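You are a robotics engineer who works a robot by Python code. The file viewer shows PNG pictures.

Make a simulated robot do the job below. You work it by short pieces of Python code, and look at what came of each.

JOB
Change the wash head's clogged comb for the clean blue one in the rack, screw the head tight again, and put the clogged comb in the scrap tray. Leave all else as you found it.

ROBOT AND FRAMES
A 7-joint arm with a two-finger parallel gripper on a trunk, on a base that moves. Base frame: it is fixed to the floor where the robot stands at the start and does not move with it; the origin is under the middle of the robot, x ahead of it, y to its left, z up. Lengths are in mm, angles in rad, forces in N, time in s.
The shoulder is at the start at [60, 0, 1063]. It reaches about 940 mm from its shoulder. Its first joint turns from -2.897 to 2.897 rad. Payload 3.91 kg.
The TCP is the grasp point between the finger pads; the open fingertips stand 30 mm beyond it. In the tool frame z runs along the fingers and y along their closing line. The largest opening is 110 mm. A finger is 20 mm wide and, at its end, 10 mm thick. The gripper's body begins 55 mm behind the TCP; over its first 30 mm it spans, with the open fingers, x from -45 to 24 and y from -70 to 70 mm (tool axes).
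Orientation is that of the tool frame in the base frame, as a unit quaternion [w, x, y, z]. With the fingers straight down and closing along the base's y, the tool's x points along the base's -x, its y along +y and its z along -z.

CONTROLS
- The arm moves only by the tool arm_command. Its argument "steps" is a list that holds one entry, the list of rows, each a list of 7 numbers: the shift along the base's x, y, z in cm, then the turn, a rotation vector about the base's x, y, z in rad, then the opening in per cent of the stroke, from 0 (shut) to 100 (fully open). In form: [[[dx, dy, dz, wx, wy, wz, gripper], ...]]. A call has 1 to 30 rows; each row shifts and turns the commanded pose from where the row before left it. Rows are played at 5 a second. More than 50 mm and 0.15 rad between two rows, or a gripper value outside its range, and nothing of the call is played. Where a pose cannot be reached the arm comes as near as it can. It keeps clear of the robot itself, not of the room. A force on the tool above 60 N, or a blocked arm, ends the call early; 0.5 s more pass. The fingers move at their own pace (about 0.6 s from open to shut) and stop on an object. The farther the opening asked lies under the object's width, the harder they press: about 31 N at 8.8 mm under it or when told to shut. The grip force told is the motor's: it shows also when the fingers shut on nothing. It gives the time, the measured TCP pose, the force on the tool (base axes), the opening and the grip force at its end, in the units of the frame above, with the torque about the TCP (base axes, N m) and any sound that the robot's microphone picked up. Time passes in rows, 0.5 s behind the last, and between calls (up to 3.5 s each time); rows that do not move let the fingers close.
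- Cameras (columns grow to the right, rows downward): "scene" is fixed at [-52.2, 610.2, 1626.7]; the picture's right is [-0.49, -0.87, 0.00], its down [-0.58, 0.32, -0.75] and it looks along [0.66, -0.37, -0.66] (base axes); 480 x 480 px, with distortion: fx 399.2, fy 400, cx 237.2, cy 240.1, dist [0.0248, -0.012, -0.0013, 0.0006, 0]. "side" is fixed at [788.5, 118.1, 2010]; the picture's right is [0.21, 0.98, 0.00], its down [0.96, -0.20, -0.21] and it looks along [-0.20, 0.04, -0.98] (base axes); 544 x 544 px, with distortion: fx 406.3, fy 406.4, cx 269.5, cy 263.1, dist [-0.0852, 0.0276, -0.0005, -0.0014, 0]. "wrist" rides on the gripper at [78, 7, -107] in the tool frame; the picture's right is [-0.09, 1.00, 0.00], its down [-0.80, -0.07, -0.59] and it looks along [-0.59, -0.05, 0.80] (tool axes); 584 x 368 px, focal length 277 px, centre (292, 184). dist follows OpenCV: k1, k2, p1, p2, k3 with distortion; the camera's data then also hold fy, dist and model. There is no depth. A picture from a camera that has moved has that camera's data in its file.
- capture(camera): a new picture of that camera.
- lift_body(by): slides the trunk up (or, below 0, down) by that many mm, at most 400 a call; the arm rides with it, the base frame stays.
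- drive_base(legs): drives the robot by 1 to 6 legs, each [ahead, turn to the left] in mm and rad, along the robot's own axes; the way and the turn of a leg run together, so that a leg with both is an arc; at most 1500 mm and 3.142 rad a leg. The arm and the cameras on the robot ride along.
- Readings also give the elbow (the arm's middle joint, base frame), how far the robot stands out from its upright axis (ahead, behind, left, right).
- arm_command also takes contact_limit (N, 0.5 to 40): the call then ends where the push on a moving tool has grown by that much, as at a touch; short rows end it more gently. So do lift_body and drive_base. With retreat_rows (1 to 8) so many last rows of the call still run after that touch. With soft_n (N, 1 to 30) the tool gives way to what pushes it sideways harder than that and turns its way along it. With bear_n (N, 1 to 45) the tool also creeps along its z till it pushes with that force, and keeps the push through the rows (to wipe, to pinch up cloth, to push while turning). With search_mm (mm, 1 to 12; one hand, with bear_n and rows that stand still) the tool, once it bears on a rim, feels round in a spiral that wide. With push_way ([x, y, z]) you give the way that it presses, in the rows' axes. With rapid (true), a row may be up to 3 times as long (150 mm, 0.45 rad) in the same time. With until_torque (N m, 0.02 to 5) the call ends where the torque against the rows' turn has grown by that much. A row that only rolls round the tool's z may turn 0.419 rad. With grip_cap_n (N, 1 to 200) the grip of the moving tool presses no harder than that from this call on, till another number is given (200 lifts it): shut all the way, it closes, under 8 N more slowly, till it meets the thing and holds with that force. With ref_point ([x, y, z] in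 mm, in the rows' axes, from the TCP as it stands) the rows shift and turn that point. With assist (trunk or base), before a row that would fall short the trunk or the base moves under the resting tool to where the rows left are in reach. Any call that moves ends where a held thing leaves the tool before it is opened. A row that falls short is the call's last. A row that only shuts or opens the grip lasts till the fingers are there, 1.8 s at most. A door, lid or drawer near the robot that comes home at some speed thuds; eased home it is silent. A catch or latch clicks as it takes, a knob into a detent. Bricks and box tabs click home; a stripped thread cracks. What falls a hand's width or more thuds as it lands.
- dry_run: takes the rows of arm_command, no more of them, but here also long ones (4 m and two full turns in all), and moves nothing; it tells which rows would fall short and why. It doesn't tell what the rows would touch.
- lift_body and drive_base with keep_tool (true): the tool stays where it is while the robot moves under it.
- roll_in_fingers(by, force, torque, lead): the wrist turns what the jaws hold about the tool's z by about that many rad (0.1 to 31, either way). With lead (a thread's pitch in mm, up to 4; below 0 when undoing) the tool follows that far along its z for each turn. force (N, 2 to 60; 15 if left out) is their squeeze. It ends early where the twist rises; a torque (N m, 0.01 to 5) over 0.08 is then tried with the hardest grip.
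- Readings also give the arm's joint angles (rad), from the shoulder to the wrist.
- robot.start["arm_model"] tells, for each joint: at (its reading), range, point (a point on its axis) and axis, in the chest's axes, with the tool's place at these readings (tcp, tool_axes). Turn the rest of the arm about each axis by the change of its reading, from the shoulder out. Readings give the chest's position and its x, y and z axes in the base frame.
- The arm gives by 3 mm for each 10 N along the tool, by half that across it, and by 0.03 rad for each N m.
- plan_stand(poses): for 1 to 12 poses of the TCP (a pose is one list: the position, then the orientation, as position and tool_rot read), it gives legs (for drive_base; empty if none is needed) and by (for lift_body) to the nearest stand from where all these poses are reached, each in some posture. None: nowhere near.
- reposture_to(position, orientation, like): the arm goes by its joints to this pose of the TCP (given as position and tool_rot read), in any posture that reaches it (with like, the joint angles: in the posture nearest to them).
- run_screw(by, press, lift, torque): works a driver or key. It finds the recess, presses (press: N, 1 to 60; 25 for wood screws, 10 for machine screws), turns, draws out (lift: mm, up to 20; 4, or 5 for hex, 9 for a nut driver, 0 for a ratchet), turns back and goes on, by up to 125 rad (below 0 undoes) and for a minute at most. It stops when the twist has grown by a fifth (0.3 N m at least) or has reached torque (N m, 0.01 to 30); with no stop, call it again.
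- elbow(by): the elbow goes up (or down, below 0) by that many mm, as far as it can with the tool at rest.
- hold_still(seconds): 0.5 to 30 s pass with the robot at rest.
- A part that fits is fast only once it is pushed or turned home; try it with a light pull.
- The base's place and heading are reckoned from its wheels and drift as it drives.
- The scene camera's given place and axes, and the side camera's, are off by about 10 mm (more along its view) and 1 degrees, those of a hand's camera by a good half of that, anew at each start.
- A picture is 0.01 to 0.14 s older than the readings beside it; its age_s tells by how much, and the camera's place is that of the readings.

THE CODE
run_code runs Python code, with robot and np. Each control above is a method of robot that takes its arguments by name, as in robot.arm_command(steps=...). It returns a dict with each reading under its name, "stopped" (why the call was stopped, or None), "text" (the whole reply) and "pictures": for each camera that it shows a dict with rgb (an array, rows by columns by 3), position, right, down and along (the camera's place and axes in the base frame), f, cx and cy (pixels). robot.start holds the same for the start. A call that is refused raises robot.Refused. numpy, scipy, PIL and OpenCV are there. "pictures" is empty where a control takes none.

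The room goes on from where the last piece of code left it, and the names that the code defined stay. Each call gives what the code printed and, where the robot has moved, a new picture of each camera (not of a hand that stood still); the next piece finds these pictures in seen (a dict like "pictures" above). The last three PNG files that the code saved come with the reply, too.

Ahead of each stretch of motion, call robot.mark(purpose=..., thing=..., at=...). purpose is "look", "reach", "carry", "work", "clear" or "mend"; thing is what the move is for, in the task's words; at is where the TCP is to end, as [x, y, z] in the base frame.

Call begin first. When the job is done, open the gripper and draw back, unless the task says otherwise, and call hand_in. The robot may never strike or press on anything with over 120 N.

Request:
begin()

```text
The code runs in /workdir/runs/start0.
time_s: 0.0
position: [435.1, -190.5, 1080.7]
tool_rot: [0.0, 0.0, 1.0, 0.0]
ft_force: [0.0, -1.3, -0.3]
wrist_torque: [0.03, 0.01, 0.0]
gripper_width: 110.2
grasp_force: 0.1
joint angles: [0.295, 0.171, -0.195, 1.939, 0.038, 1.035, -0.508]
elbow: [153.8, -36.1, 1430.7]
trunk travel left (down, up): [-508.0, 102.0]
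robot x, y, heading: [0.6, 0.8, 0.003]
stands out: [491.0, 250.0, 258.0, 261.0]
chest position: [0.7, 0.1, 1063.3]
chest axes: [[1.0, 0.0, 0.0], [0.0, 1.0, 0.0], [0.0, 0.0, 1.0]]
at 0 s; pictures: scene, wrist, side
```

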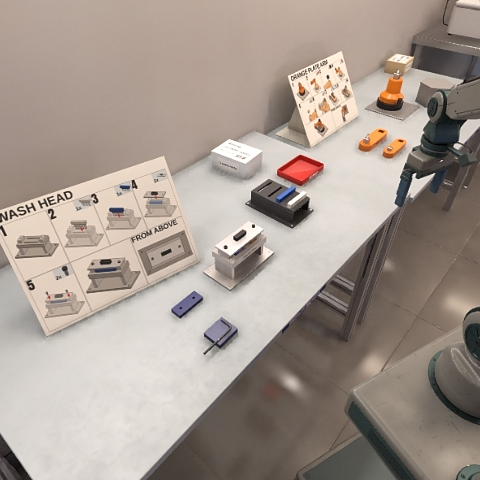

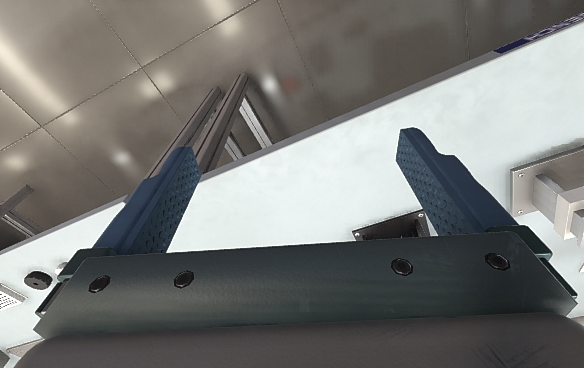

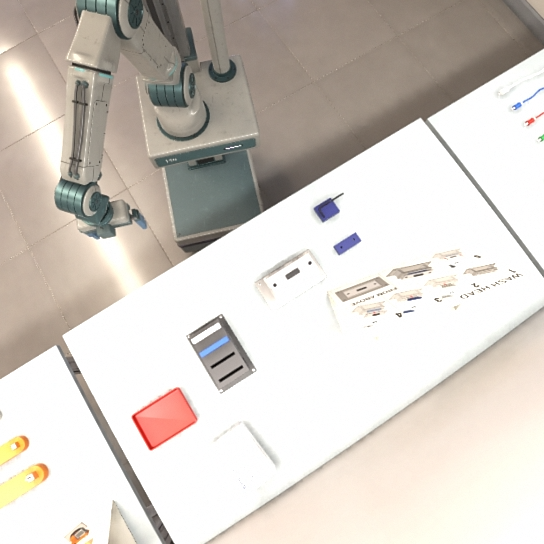

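```python
from PIL import Image
import cv2, json
print(robot.start.keys())
print(robot.start['arm_model'])
P=robot.start['pictures']
for k,v in P.items():
    print(k,{a:b for a,b in v.items() if a!='rgb'})
def crop(pic,box,s,name):
    im=Image.fromarray(pic['rgb'] if isinstance(pic,dict) else pic).crop(box)
    im=im.resize((int(im.width*s),int(im.height*s)),Image.LANCZOS); im.save(name)
crop(P['scene'],(0,140,210,345),5,'a.png')
crop(P['scene'],(150,130,340,370),5,'b.png')
crop(P['side'],(120,170,400,470),4,'c.png')
```

```text
dict_keys(['stopped', 'text', 'time_s', 'position', 'tool_rot', 'ft_force', 'wrist_torque', 'gripper_width', 'grasp_force', 'joint angles', 'elbow', 'trunk travel left (down, up)', 'robot x, y, heading', 'stands out', 'chest position', 'chest axes', 'pictures', 'arm_model'])
{'at': [0.29531, 0.17104, -0.196, 1.93836, 0.03822, 1.03568, -0.50807], 'range': [[-2.86234, 2.86234], [-1.46608, 2.05949], [-2.56563, 2.56563], [0.03491, 2.56563], [-2.86234, 2.86234], [-2.00713, 2.00713], [-3.00197, 3.00197]], 'point': [[60.0, 0.0, -159.9], [60.0, 0.0, 0.1], [78.5, -5.7, 112.4], [154.6, -36.5, 368.2], [256.3, -91.5, 343.6], [435.2, -191.2, 222.3], [435.2, -191.2, 152.3]], 'axis': [[0.0, 0.0, -1.0], [0.2911, 0.9567, 0.0], [0.1628, -0.0496, 0.9854], [0.4691, 0.8825, -0.0331], [0.7515, -0.4186, -0.5099], [0.4866, 0.8737, -0.0002], [0.0, -0.0002, -1.0]], 'slides': [False, False, False, False, False, False, False], 'tcp': [435.2, -191.2, 17.3], 'tool_axes': [[-1.0, 0.0, 0.0], [0.0, 1.0, -0.0002], [0.0, -0.0002, -1.0]]}
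scene {'position': array([ -52.2,  610.2, 1626.7]), 'right': array([-0.4869, -0.8735,  0.    ]), 'down': array([-0.5757,  0.3209, -0.752 ]), 'along': array([ 0.6569, -0.3661, -0.6592]), 'f': 399.2, 'cx': 237.2, 'cy': 240.1, 'fy': 400.0, 'dist': array([ 0.0248, -0.012 , -0.0013,  0.0006,  0.    ]), 'model': 'radial', 'age_s': 0.086}
wrist {'position': array([ 358.4, -183.9, 1187. ]), 'right': array([8.95e-02, 9.96e-01, 2.00e-04]), 'down': array([ 0.8007, -0.0721,  0.5947]), 'along': array([ 0.5923, -0.0531, -0.8039]), 'f': 276.6, 'cx': 292.0, 'cy': 184.0, 'age_s': 0.028}
side {'position': array([ 788.5,  118.1, 2010. ]), 'right': array([0.2078, 0.9782, 0.    ]), 'down': array([ 0.9568, -0.2033, -0.2079]), 'along': array([-0.2033,  0.0432, -0.9782]), 'f': 406.3, 'cx': 269.5, 'cy': 263.1, 'fy': 406.4, 'dist': array([-0.0852,  0.0276, -0.0005, -0.0014,  0.    ]), 'model': 'radial', 'age_s': 0.059}
at 0 s; pictures: a.png, b.png, c.png
```

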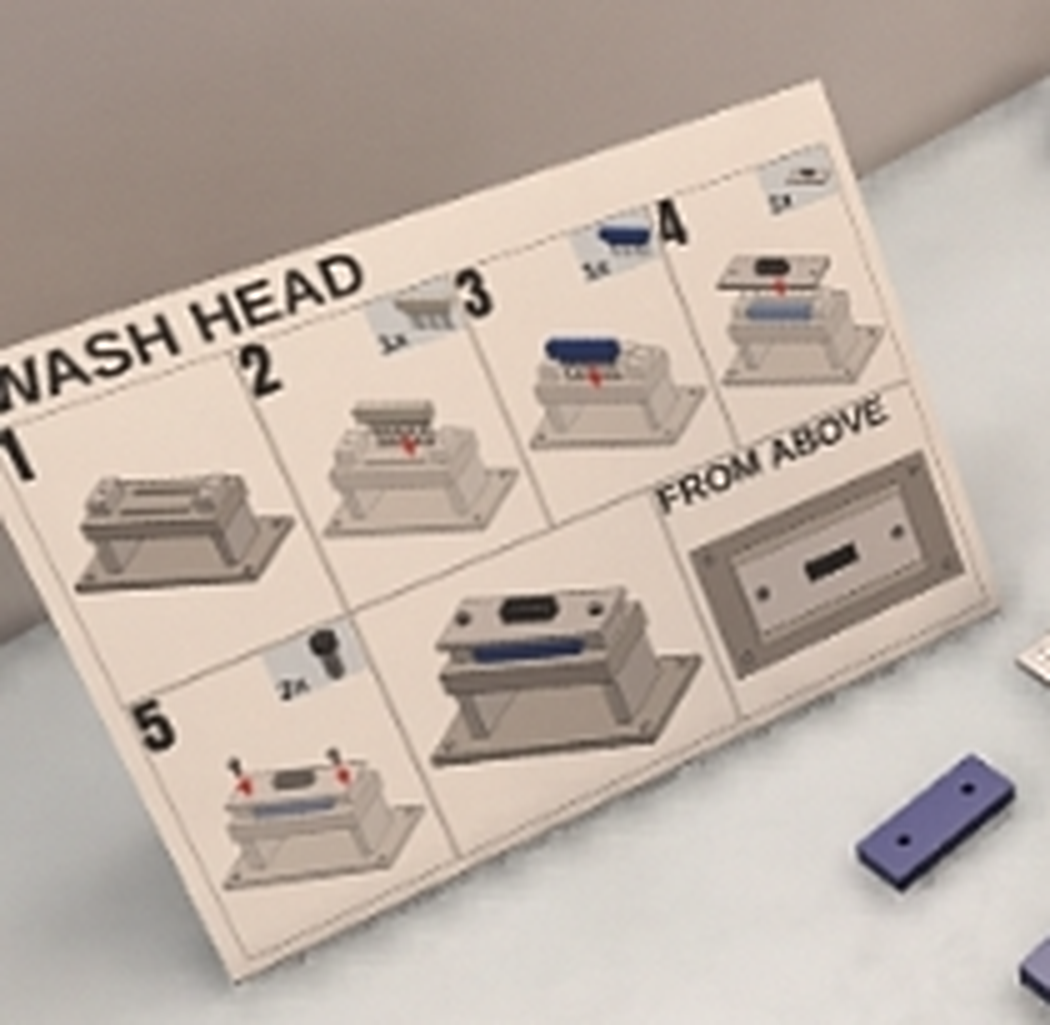

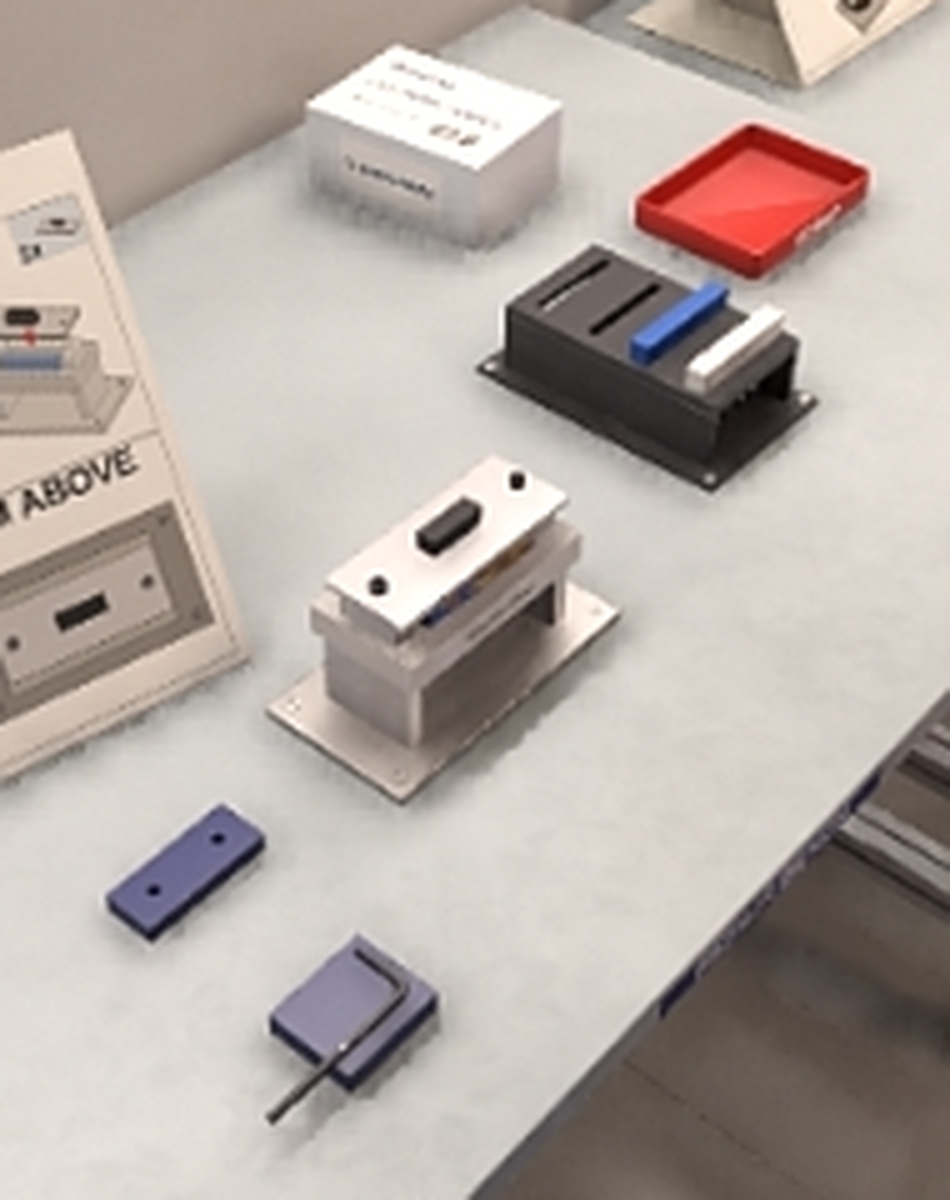

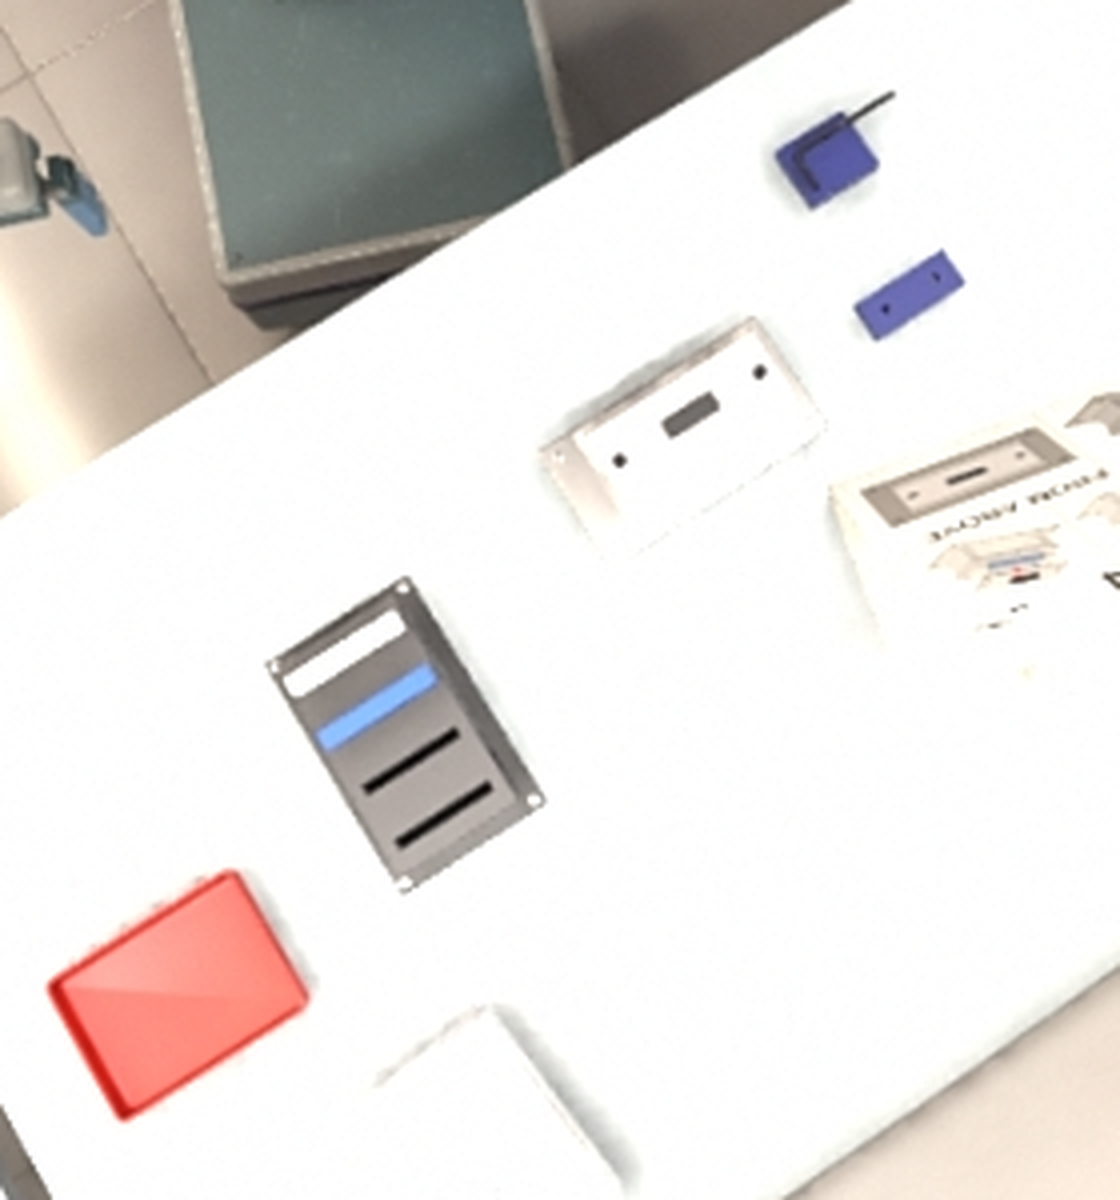

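```python
from scipy.spatial.transform import Rotation as Rot
from scipy.optimize import least_squares
np.set_printoptions(precision=3,suppress=True,linewidth=150)
def Kd(p):
    return np.array([[p['f'],0,p['cx']],[0,p.get('fy',p['f']),p['cy']],[0,0,1.]]), np.array(p.get('dist',np.zeros(5)),float)
def camR(p):
    M=np.array([p['right'],p['down'],p['along']],float).T
    U,_,V=np.linalg.svd(M); return U@V
def ray(p,uv):
    K,d=Kd(p); n=cv2.undistortPoints(np.array([[uv]],float),K,d)[0,0]
    v=camR(p)@np.array([n[0],n[1],1]); return np.array(p['position'],float),v/np.linalg.norm(v)
def proj(p,X):
    K,d=Kd(p); X=np.atleast_2d(np.array(X,float)); Xc=(X-p['position'])@camR(p)
    return cv2.projectPoints(Xc,np.zeros(3),np.zeros(3),K,d)[0][:,0]
def tri(obs):
    A=np.zeros((3,3));b=np.zeros(3);rs=[]
    for p,uv in obs:
        o,v=ray(p,uv);M=np.eye(3)-np.outer(v,v);A+=M;b+=M@o;rs.append((o,M))
    X=np.linalg.solve(A,b);return X,[round(float(np.linalg.norm(M@(X-o))),2) for o,M in rs]
def onz(p,uv,z):
    o,v=ray(p,uv);return o+v*(z-o[2])/v[2]
def avg(cam,n=8):
    ps=[robot.capture(camera=cam)['pictures'][cam] for i in range(n)]
    q=dict(ps[-1]);q['rgb']=np.clip(np.mean([p['rgb'].astype(float) for p in ps],0)+.5,0,255).astype(np.uint8)
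    print(cam,'noise',np.std(ps[0]['rgb'].astype(float)-ps[-1]['rgb']))
    return q
S0=avg('scene',4);D0=avg('side',4)
def sb(x,y): return (150+x/5-.5,130+y/5-.5)
def sc(x,y): return (120+x/4-.5,170+y/4-.5)
pts={'scrL':((378,583),(760,372)),'scrR':((517,478),(620,460)),'knob':((448,517),(691,415)),
'holeL':((154,890),(937,277)),'holeR':((218,838),(885,309)),'keytip':((270,1117),(893,94)),'keyshort':((358,953),(815,190)),'keybend':((405,988),(797,155)),
'blueL':((640,342),(433,672)),'blueR':((720,286),(321,741)),'rackscrew1':((710,479),(403,586)),'rackscrew2':((805,401),(275,665)),'rackscrew3':((490,368),(535,800)),
'tray1':((755,255),(233,871)),'tray2':((868,165),(48,988)),'tray3':((752,123),(124,1120)),'tray4':((636,199),(309,998)),'basecorner':((403,800),(753,317)),'basecorner2':((621,608),(538,452))}
for k,(a,b) in pts.items(): print(k,*tri([(S0,sb(*a)),(D0,sc(*b))]))
crop(S0,(195,210,285,300),11,'a.png')
crop(S0,(160,280,250,370),11,'b.png')
crop(D0,(300,180,380,260),12,'c.png')
```

```text
scene noise 1.0967994620009234
side noise 1.2079018512676547
scrL [595.752 274.198 967.41 ] [7.84, 7.84]
scrR [633.864 171.79  966.681] [7.79, 7.79]
knob [615.786 223.064 974.24 ] [8.14, 8.14]
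holeL [537.906 426.887 884.764] [7.25, 7.25]
holeR [553.422 385.625 882.853] [8.46, 8.46]
keytip [397.535 431.045 887.982] [9.06, 9.06]
keyshort [457.448 357.647 884.955] [9.43, 9.43]
keybend [428.991 349.682 887.1  ] [8.4, 8.4]
blueL [740.347  23.458 936.804] [6.61, 6.61]
blueR [769.36 -56.02 934.03] [7.28, 7.28]
rackscrew1 [675.568   9.347 872.576] [8.04, 8.04]
rackscrew2 [711.155 -87.923 872.002] [8.06, 8.06]
rackscrew3 [836.378  69.387 872.855] [6.82, 6.82]
tray1 [ 840.013 -137.555  891.168] [5.91, 5.91]
tray2 [ 889.773 -270.531  896.524] [5.43, 5.43]
tray3 [ 981.792 -235.647  894.363] [4.87, 4.87]
tray4 [ 929.808 -100.849  897.558] [6.08, 6.08]
basecorner [538.052 292.11  874.717] [8.28, 8.28]
basecorner2 [602.779 120.464 876.275] [7.95, 7.95]
at 0 s; pictures: a.png, b.png, c.png
```

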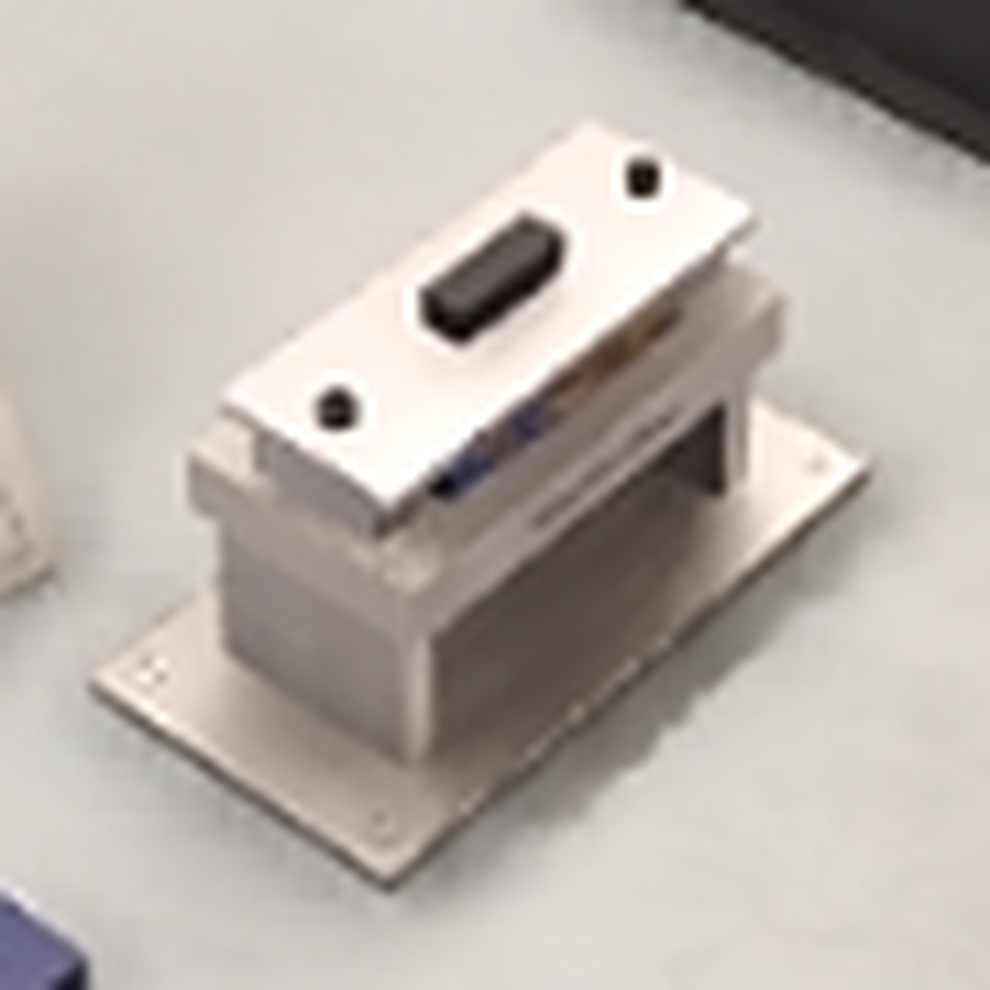

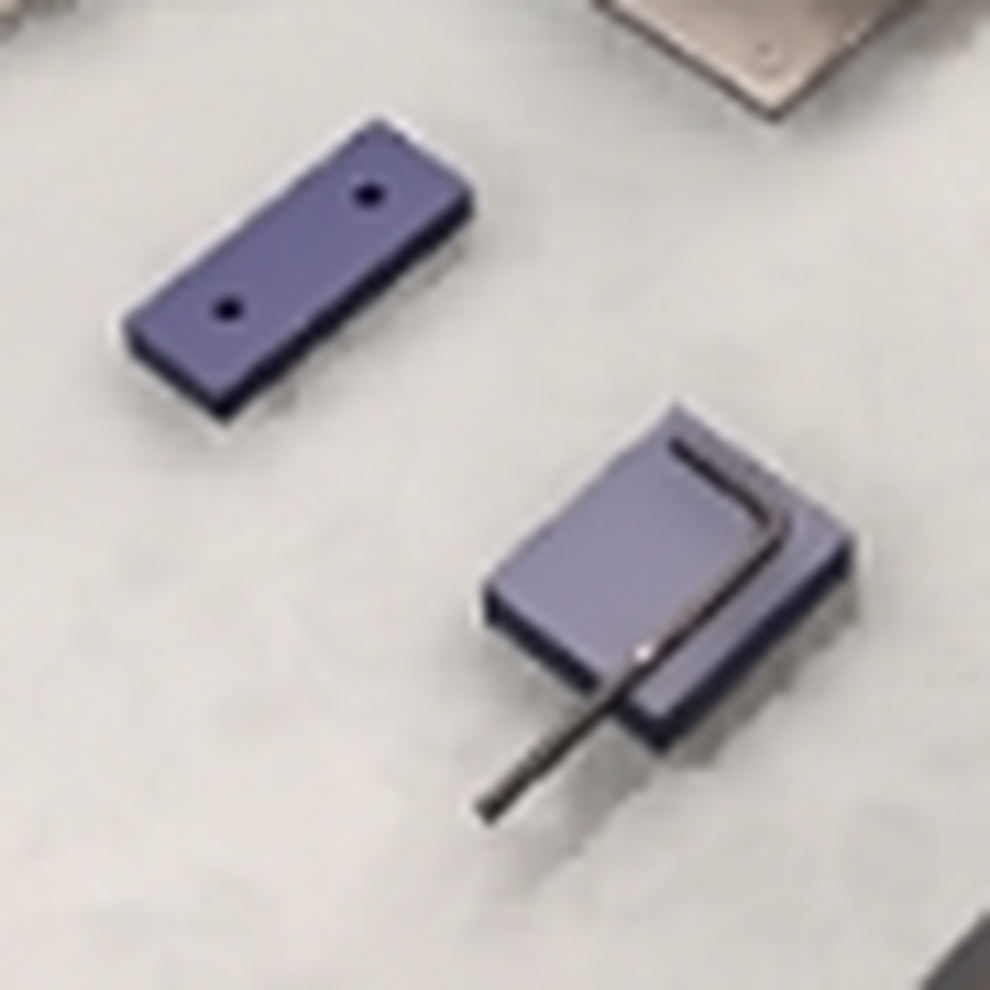

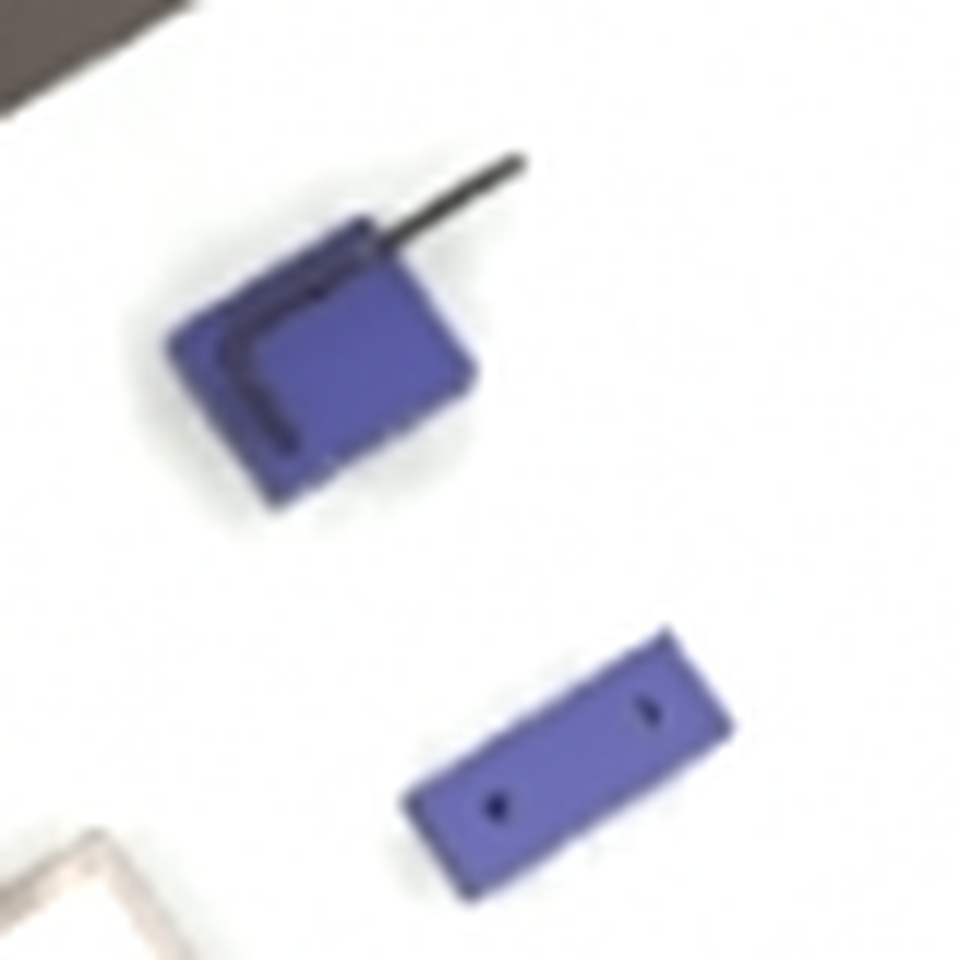

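```python
A0=np.deg2rad(20.4)
N=np.array([np.cos(A0),np.sin(A0),0]);U=np.array([-np.sin(A0),np.cos(A0),0]);Z=np.array([0,0,1.])
def W(n,u,z): return n*N+u*U+z*Z
def T(p): p=np.array(p,float);return np.array([p@N,p@U,p@Z]).T
def q2R(q): return Rot.from_quat([q[1],q[2],q[3],q[0]]).as_matrix()
def R2q(R): q=Rot.from_matrix(R).as_quat();return [float(q[3]),float(q[0]),float(q[1]),float(q[2])]
def rv(v): return Rot.from_rotvec(v).as_matrix()
def Rxz(x,z):
    z=np.array(z,float)/np.linalg.norm(z);x=np.array(x,float);x=x-(x@z)*z;x/=np.linalg.norm(x);return np.array([x,np.cross(z,x),z]).T
d2r=np.deg2rad
for uv in [(64,335),(422,120),(240,227)]: print('edge',T(onz(D0,uv,870)))
for uv in [(145,479),(300,310),(400,207)]: print('edge s',T(onz(S0,uv,870)))
print('platform',tri([(S0,(352,390)),(D0,(257,133))]))
print('base',tri([(S0,(297,474)),(D0,(262,212))]))
print('card',T(tri([(S0,(199,262)),(D0,(328,292))])[0]),T(onz(S0,(47,336),872)))
for k,(a,b) in pts.items(): print(k,T(tri([(S0,sb(*a)),(D0,sc(*b))])[0]))
th=d2r(30)
Rk=Rxz(-U,np.sin(th)*N-np.cos(th)*Z)
Rs=lambda yaw: rv(Z*(np.pi+d2r(yaw)))@rv(U*np.pi/2)@Rk
print(Rs(0),Rs(90))
pose=lambda p,R:[float(x) for x in p]+R2q(R)
poses=[pose(W(512,242,908),Rk),pose(W(716,-80,1005),Rs(90)),pose(W(716,30,1005),Rs(90)),pose(W(653,212,915),Rxz(-N,-Z)),pose(W(742,-279,1030),Rxz(U,-Z)),pose(W(742,-279,955),Rxz(U,-Z)),pose(W(770,-492,915),Rxz(U,N-Z))]
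print(robot.plan_stand(poses=poses))
AM=robot.start['arm_model']
def FK(q):
    R=np.eye(3);t=np.zeros(3);pts=[]
    for i in range(7):
        a=np.array(AM['axis'][i]);p=np.array(AM['point'][i]);Ri=rv(a/np.linalg.norm(a)*(q[i]-AM['at'][i]))
        pts.append(R@p+t)
        t=R@(p-Ri@p)+t;R=R@Ri
    return R@np.array(AM['tcp'])+t,R@np.array(AM['tool_axes']).T,pts
crop(P['wrist'],(0,0,584,368),2,'a.png')
crop(S0,(240,180,480,480),4,'b.png')
```

```text
edge [ 440.399 -635.2    870.   ]
edge [443.304 623.922 870.   ]
edge [438.266 -49.398 870.   ]
edge s [443.456 504.527 870.   ]
edge s [445.039  28.677 870.   ]
edge s [ 435.394 -520.406  870.   ]
platform (array([172.047, 222.055, 912.452]), [11.92, 11.92])
base (array([228.344, 227.168, 344.315]), [23.92, 23.92])
card [739.6    65.    869.879] [835.577 460.155 872.   ]
scrL [653.965  49.339 967.41 ]
scrR [653.99  -59.931 966.681]
knob [654.919  -5.572 974.24 ]
holeL [652.971 212.614 884.764]
holeR [653.13  168.532 882.853]
keytip [522.853 265.441 887.982]
keyshort [553.424 175.762 884.955]
keybend [523.975 178.217 887.1  ]
blueL [ 702.09  -236.078  936.804]
blueR [ 701.58  -320.684  934.03 ]
rackscrew1 [ 636.456 -226.724  872.576]
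rackscrew2 [ 635.905 -330.297  872.002]
rackscrew3 [ 808.108 -226.503  872.855]
tray1 [ 739.381 -421.733  891.168]
tray2 [ 739.668 -563.714  896.524]
tray3 [ 838.076 -563.093  894.363]
tray4 [ 836.339 -418.629  897.558]
basecorner [606.127  86.24  874.717]
basecorner2 [606.965 -97.203 876.275]
[[-0.349  0.469  0.812]
 [ 0.937  0.174  0.302]
 [ 0.     0.866 -0.5  ]] [[-0.937 -0.174 -0.302]
 [-0.349  0.469  0.812]
 [ 0.     0.866 -0.5  ]]
{'stopped': None, 'text': 'legs: [[150.0, 0.0]]\nby: 0.0', 'legs': [[150.0, 0.0]], 'by': 0.0, 'pictures': {}}
at 0 s; pictures: scene, wrist, side, a.png, b.png
```

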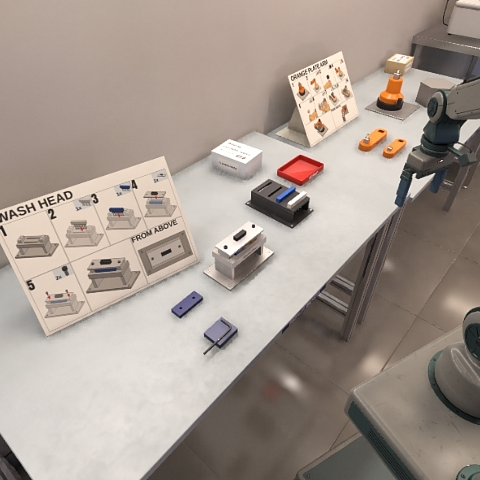

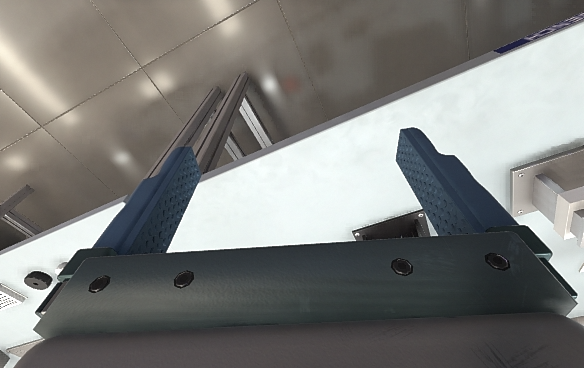

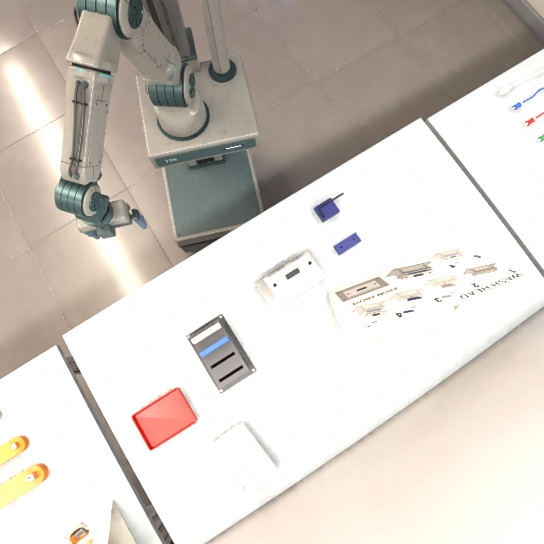

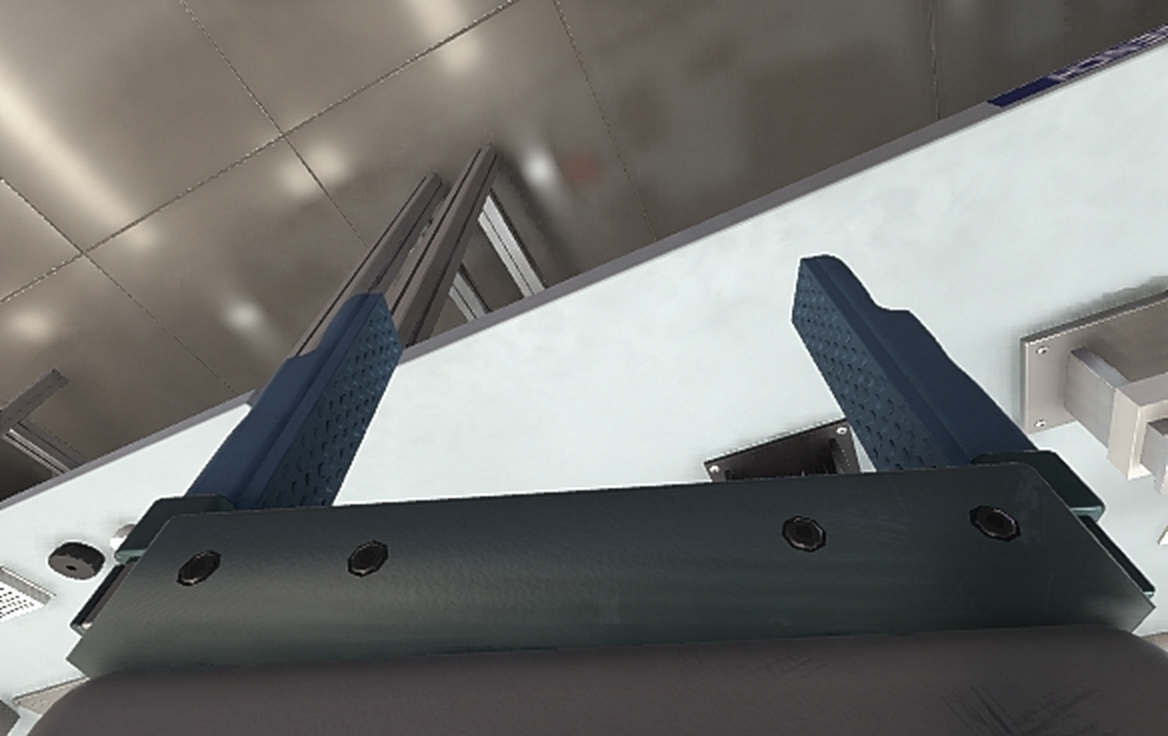

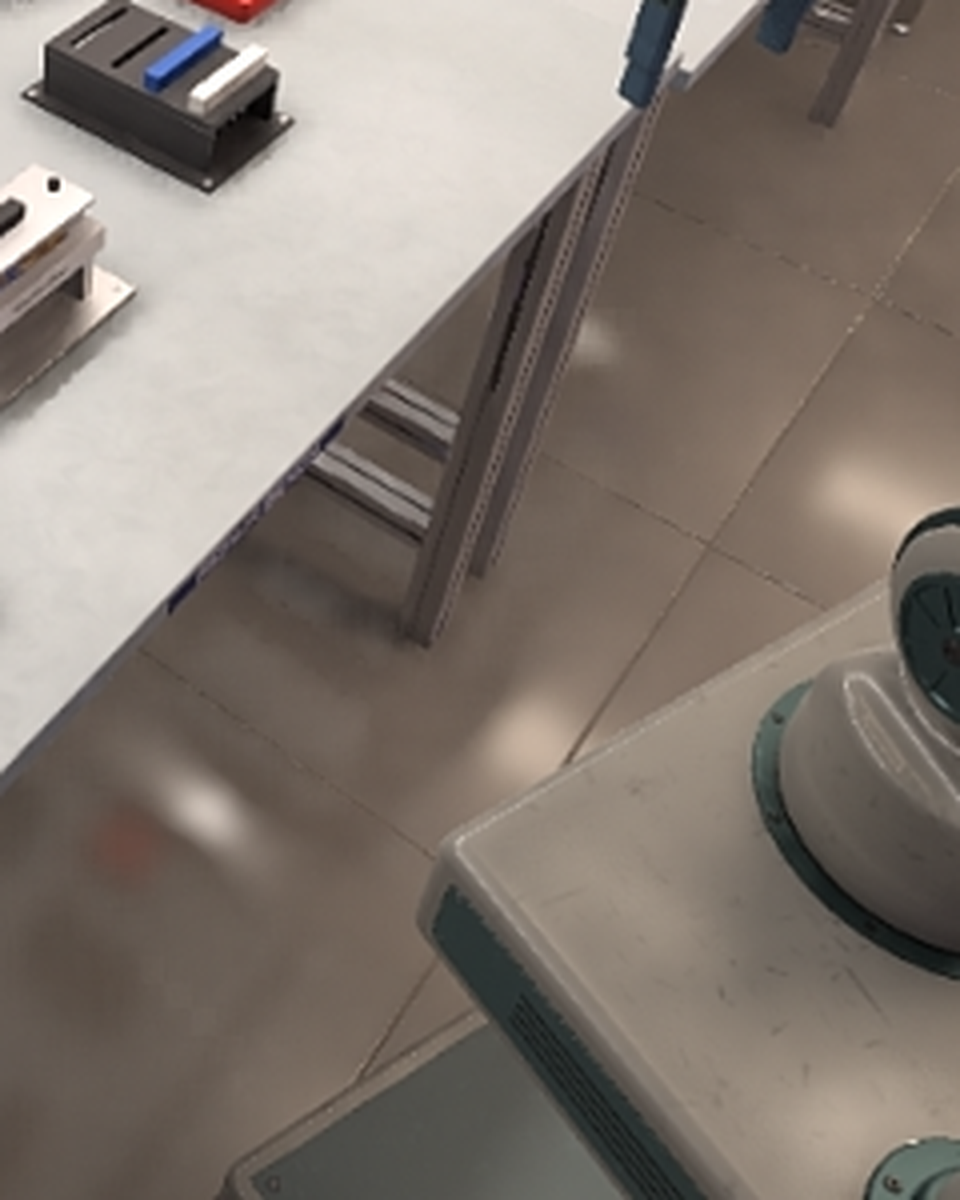

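```python
LOG=[];VIEWS={}
ST=dict(robot.start)
def rep(r,show=True):
    global ST
    ST=r;LOG.append({k:v for k,v in r.items() if k!='pictures'})
    if show: print('t',r['time_s'],'T',T(r['position']).round(1),'F',T(r['ft_force']).round(1),'M',T(r['wrist_torque']).round(3),'w',r['gripper_width'],r['grasp_force'],'q',r['joint angles'],'stop',r['stopped'],[l for l in r['text'].split('\n') if 'sound' in l.lower() or 'heard' in l.lower()])
    return r
def cur(): return np.array(ST['position'],float),q2R(ST['tool_rot'])
def keep(name,r=None):
    r=r or ST
    pic=r['pictures'].get('wrist') if r.get('pictures') else None
    pic=avg('wrist',3)
    VIEWS[name]=dict(pic=pic,p=np.array(r['position'],float),R=q2R(r['tool_rot']),w=r['gripper_width']);return pic
VIEWS['start']=dict(pic=P['wrist'],p=np.array(robot.start['position']),R=q2R(robot.start['tool_rot']),w=110.2)
def mark(purpose,thing,at): robot.mark(purpose=purpose,thing=thing,at=[round(float(x),1) for x in at])
mark('reach','hex key',[585,-190,1081])
r=rep(robot.drive_base(legs=[[150,0]]));print(r['text'])
c=robot.capture(camera='wrist');print(c.keys(),c['text'])
crop(keep('v0'),(0,0,584,368),2,'a.png')
```

```text
t 1.6 T [ 480.5 -383.3 1079.7] F [-0.2 -0.9  0.6] M [0.   0.   0.02] w 110.2 0.1 q [0.295, 0.171, -0.195, 1.939, 0.038, 1.035, -0.508] stop None []
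time_s: 1.6
position: [584.0, -191.8, 1079.7]
tool_rot: [0.0, 0.001, 1.0, 0.0]
ft_force: [0.1, -0.9, 0.6]
wrist_torque: [0.0, 0.0, 0.02]
gripper_width: 110.2
grasp_force: 0.1
joint angles: [0.295, 0.171, -0.195, 1.939, 0.038, 1.035, -0.508]
elbow: [302.5, -36.6, 1428.4]
trunk travel left (down, up): [-508.0, 102.0]
robot x, y, heading: [152.7, -1.9, -0.002]
stands out: [492.0, 250.0, 258.0, 261.0]
chest position: [148.6, 1.2, 1063.0]
chest axes: [[1.0, -0.0012, -0.0004], [0.0012, 1.0, 0.0], [0.0004, 0.0, 1.0]]
dict_keys(['stopped', 'text', 'taken', 'pictures']) taken
wrist noise 1.5583858167435727
at 2 s; pictures: scene, wrist, side, a.png
```

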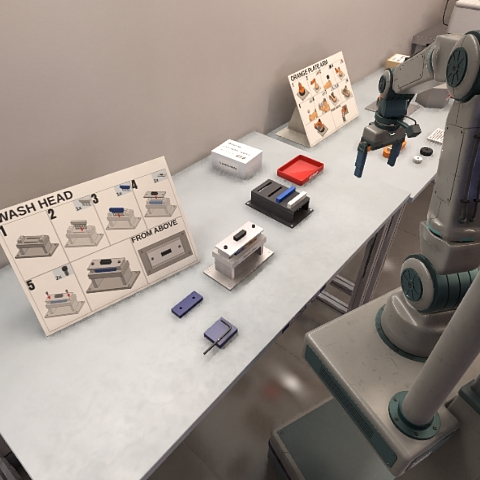

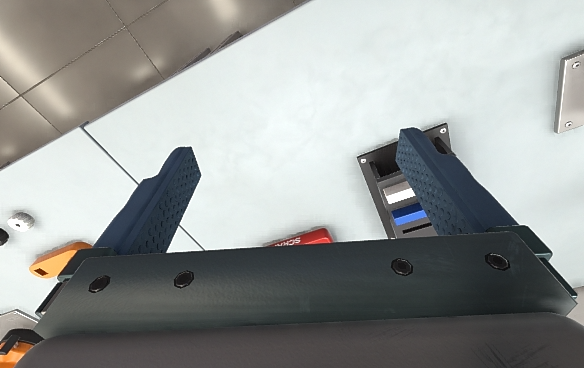

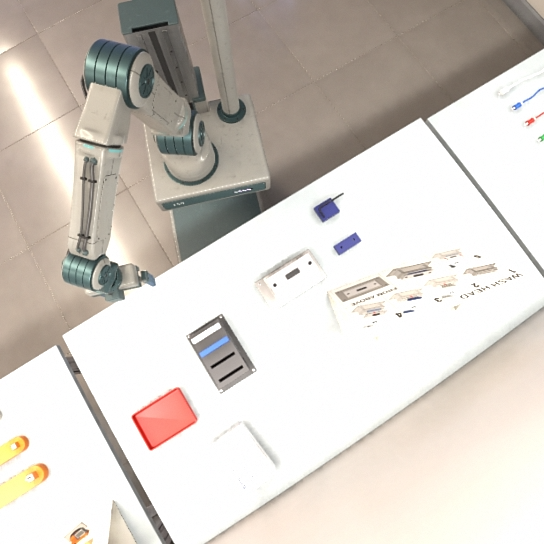

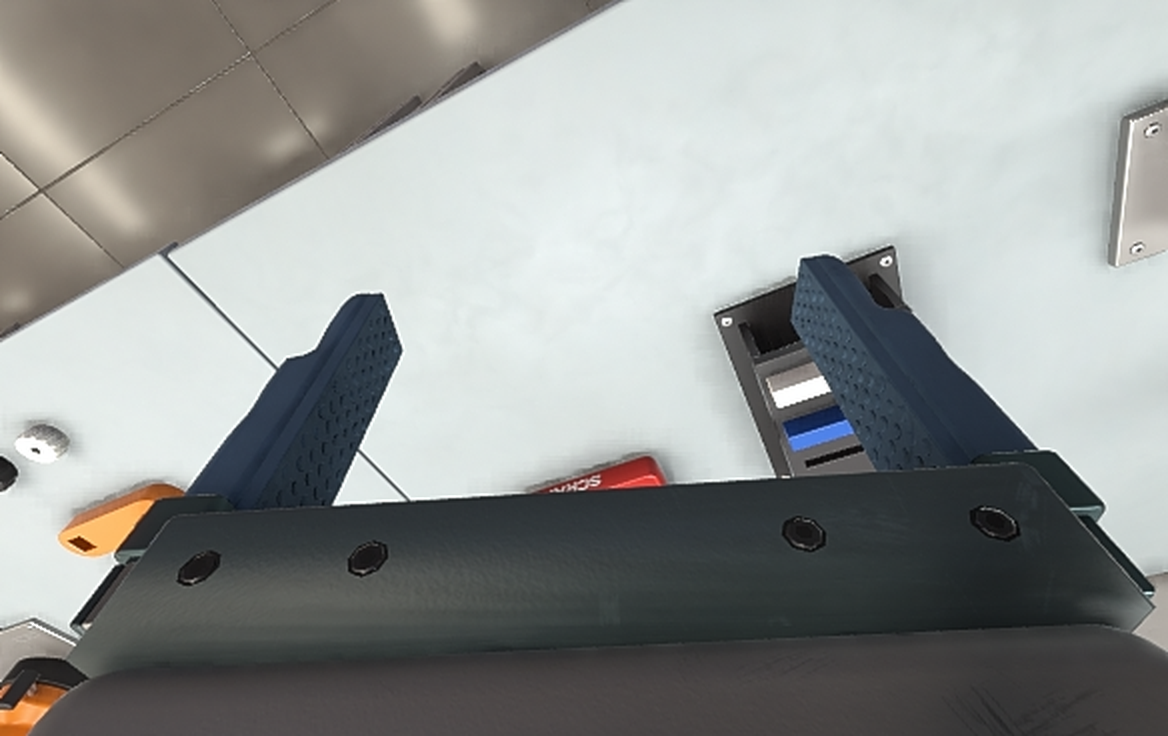

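```python
from scipy.interpolate import PchipInterpolator
from scipy.spatial.transform import Slerp
G=100.
def gp(mm): return mm/110*100
def mkrows(wps,v=45,w=0.13,start=None,ease=True,minrows=1):
    """wps: list of (p,R,g); flowing path through them"""
    p0,R0=start if start is not None else cur()
    ps=[p0];Rs_=[R0];gs=[G]
    for p,R,g in wps:
        ps.append(ps[-1] if p is None else np.array(p,float));Rs_.append(Rs_[-1] if R is None else R);gs.append(gs[-1] if g is None else g)
    s=[0]
    for i in range(1,len(ps)):
        s.append(s[-1]+max(np.linalg.norm(ps[i]-ps[i-1])/v,Rot.from_matrix(Rs_[i]@Rs_[i-1].T).magnitude()/w,1e-3))
    s=np.array(s);fp=PchipInterpolator(s,T(np.array(ps)));fr=Slerp(s,Rot.from_matrix(np.array(Rs_)))
    n=max(minrows,int(np.ceil(s[-1])))
    while True:
        wt=np.ones(n)
        if ease and n>=3: wt=np.r_[.45,np.ones(n-1),.45]
        t=np.clip(np.r_[0,np.cumsum(wt)]/wt.sum()*s[-1],0,s[-1])
        pp=np.array([W(*x) for x in fp(t)]);rr=fr(t);gg=np.interp(t,s,gs)
        rows=[[*((pp[i+1]-pp[i])/10),*(rr[i+1]*rr[i].inv()).as_rotvec(),gg[i+1]] for i in range(len(t)-1)]
        a=np.array(rows)
        if np.linalg.norm(a[:,:3],axis=1).max()<4.95 and np.linalg.norm(a[:,3:6],axis=1).max()<0.148: break
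        n+=1
    return a.tolist()
def play(rows,show=True,**kw):
    global G
    for i in range(0,len(rows),30):
        r=rep(robot.arm_command(steps=[rows[i:i+30]],**kw),show)
        G=rows[min(i+29,len(rows)-1)][6]
        if r['stopped']: print(r['text']);break
    return r
def go(wps,v=45,w=0.13,start=None,minrows=1,ease=True,**kw): return play(mkrows(wps,v,w,start,ease,minrows),**kw)
def dry(wps,**k):
    p0,R0=cur();rows=[]
    for p,R,g in wps:
        p=p0 if p is None else p;R=R0 if R is None else R
        rows.append([*((p-p0)/10),*Rot.from_matrix(R@R0.T).as_rotvec(),G]);p0,R0=p,R
    print(robot.dry_run(steps=[[list(map(float,r)) for r in rows]])['text'])
def Rd(yaw): return rv(Z*d2r(yaw))@Rxz(-N,-Z)   # fingers down, camera looks toward yaw (0 = wall, 90 = left)
wp1=(W(590,-75,1050),Rd(35),70)
wp2=(W(570,110,1020),Rd(70),50)
wp3=(W(523,242,887)-90*Rk[:,2],Rk,30)
dry([wp1,wp2,wp3])
mark('reach','hex key',wp3[0])
r=go([wp1]);print(r['text'])
crop(keep('v1'),(0,0,584,368),2,'a.png')
```

```text
every row is in reach
t 4.2 T [ 589.2  -72.1 1049.7] F [-0.  -0.1 -0.3] M [ 0.022  0.002 -0.01 ] w 75.9 0.1 q [-0.154, 0.143, 0.22, 2.068, -0.04, 0.935, -0.574] stop None []
time_s: 4.2
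position: [577.4, 137.8, 1049.7]
tool_rot: [-0.001, -0.465, 0.885, 0.0]
ft_force: [0.0, -0.1, -0.3]
wrist_torque: [0.02, 0.01, -0.01]
gripper_width: 75.9
grasp_force: 0.1
joint angles: [-0.154, 0.143, 0.22, 2.068, -0.04, 0.935, -0.574]
elbow: [301.0, 22.2, 1431.5]
joints allow a turn about the tool's z of: [3.665, -2.443]
trunk travel left (down, up): [-508.0, 102.0]
robot x, y, heading: [152.8, -1.9, -0.002]
stands out: [489.0, 250.0, 258.0, 258.0]
chest position: [148.1, 1.3, 1063.0]
chest axes: [[1.0, -0.0011, 0.0002], [0.0011, 1.0, -0.0001], [-0.0002, 0.0001, 1.0]]
wrist noise 2.1750270177794335
at 4 s; pictures: scene, wrist, side, a.png
```

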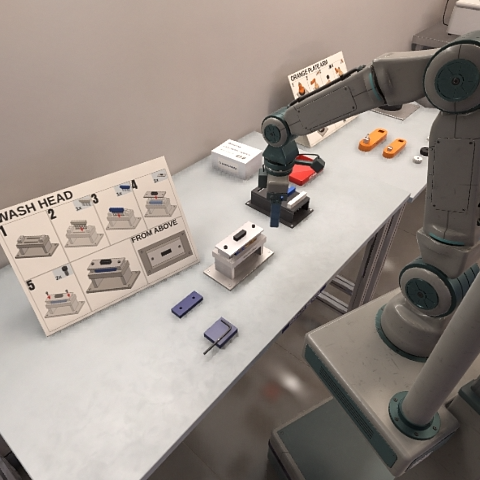

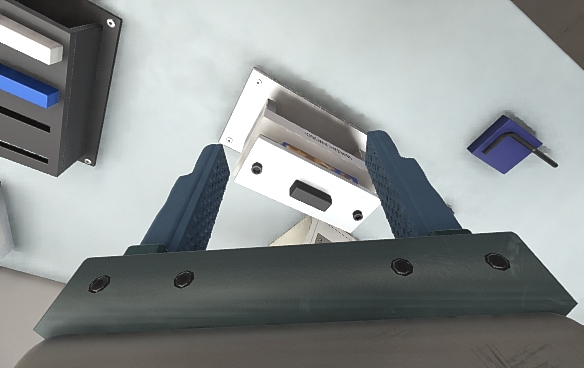

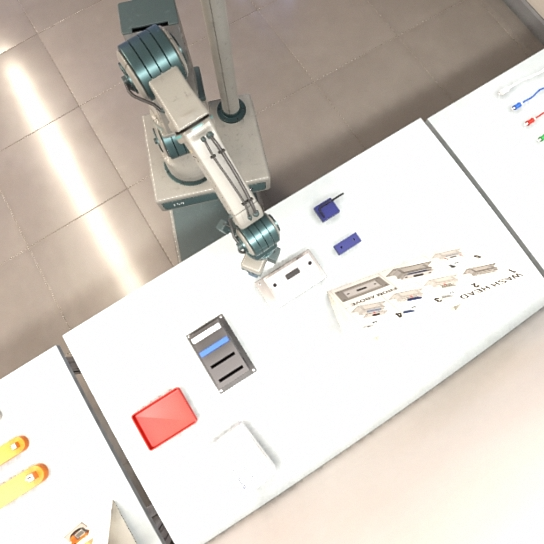

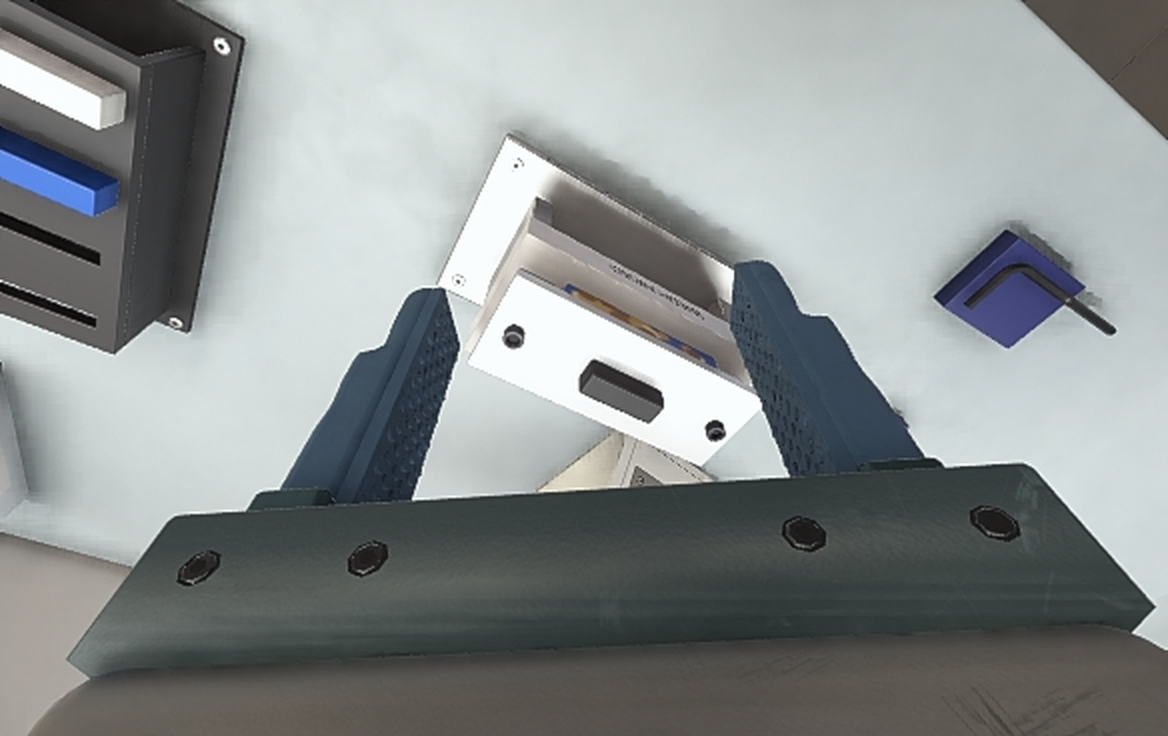

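```python
def fkw(r):
    p,R,_=FK(r['joint angles']);C=np.array(r['chest axes']).T
    return np.array(r['chest position'])+C@p, C@R
for r in [robot.start]+LOG:
    p,R=fkw(r);print(p,r['position'],Rot.from_matrix(R@q2R(r['tool_rot']).T).as_rotvec(), np.array(r['chest position'])+np.array(r['chest axes'])@FK(r['joint angles'])[0])
for k,v in VIEWS.items():
    print(k,v['R'].T@(v['pic']['position']-v['p']),Rot.from_matrix(v['R'].T@camR(v['pic'])).as_rotvec())
print(LOG[-1]['position'],seen['wrist']['position'],ST['pictures'].keys(),VIEWS['v1']['pic']['position'])
def zoom(pic,c,h,s,name=None,gam=1.0,flip=False):
    a=pic['rgb'] if isinstance(pic,dict) else pic
    hx,hy=(h,h) if np.isscalar(h) else h
    x0,y0=int(round(c[0]))-hx,int(round(c[1]))-hy
    a=(255*(a/255.)**gam).astype(np.uint8)
    im=Image.fromarray(a).crop((x0,y0,x0+2*hx,y0+2*hy)).resize((2*hx*s,2*hy*s),Image.BICUBIC)
    if flip: im=im.rotate(180)
    else:
        from PIL import ImageDraw
        d=ImageDraw.Draw(im);st=10 if s>=5 else 20
        for x in range(-(-x0//st)*st,x0+2*hx,st): d.line([((x-x0+.5)*s,0),((x-x0+.5)*s,8)],fill=(255,0,0));d.text(((x-x0+.5)*s+2,8),str(x),fill=(255,0,0))
        for y in range(-(-y0//st)*st,y0+2*hy,st): d.line([(0,(y-y0+.5)*s),(8,(y-y0+.5)*s)],fill=(255,0,0));d.text((10,(y-y0+.5)*s-5),str(y),fill=(255,0,0))
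    if name: im.save(name);print(name,'origin',x0,y0,'scale',s)
    return im
zoom(VIEWS['v1']['pic'],(305,150),(95,90),6,'a.png',flip=True)
zoom(VIEWS['v1']['pic'],(305,150),(95,90),6,'b.png',gam=.7)
zoom(VIEWS['v1']['pic'],(512,145),(55,40),10,'c.png',gam=.6)
```

```text
[ 436.047 -190.619 1080.399] [435.1, -190.5, 1080.7] [-0.    -0.     0.001] [ 436.047 -190.619 1080.399]
[ 583.725 -190.041 1079.925] [584.0, -191.8, 1079.7] [-0.     0.     0.002] [ 584.169 -188.996 1080.273]
[ 577.628  138.14  1051.422] [577.4, 137.8, 1049.7] [-0.    -0.002  0.001] [ 577.321  139.087 1051.278]
start [  76.7    6.6 -106.3] [-0.482 -0.527  1.598]
v0 [  78.114    7.144 -106.7  ] [-0.482 -0.526  1.597]
v1 [  78.167    5.764 -108.056] [-0.482 -0.527  1.596]
[577.4, 137.8, 1049.7] [ 528.5   76.8 1157.9] dict_keys([]) [ 528.5   76.8 1157.9]
a.png origin 210 60 scale 6
b.png origin 210 60 scale 6
c.png origin 457 105 scale 10
at 4 s; pictures: a.png, b.png, c.png
```

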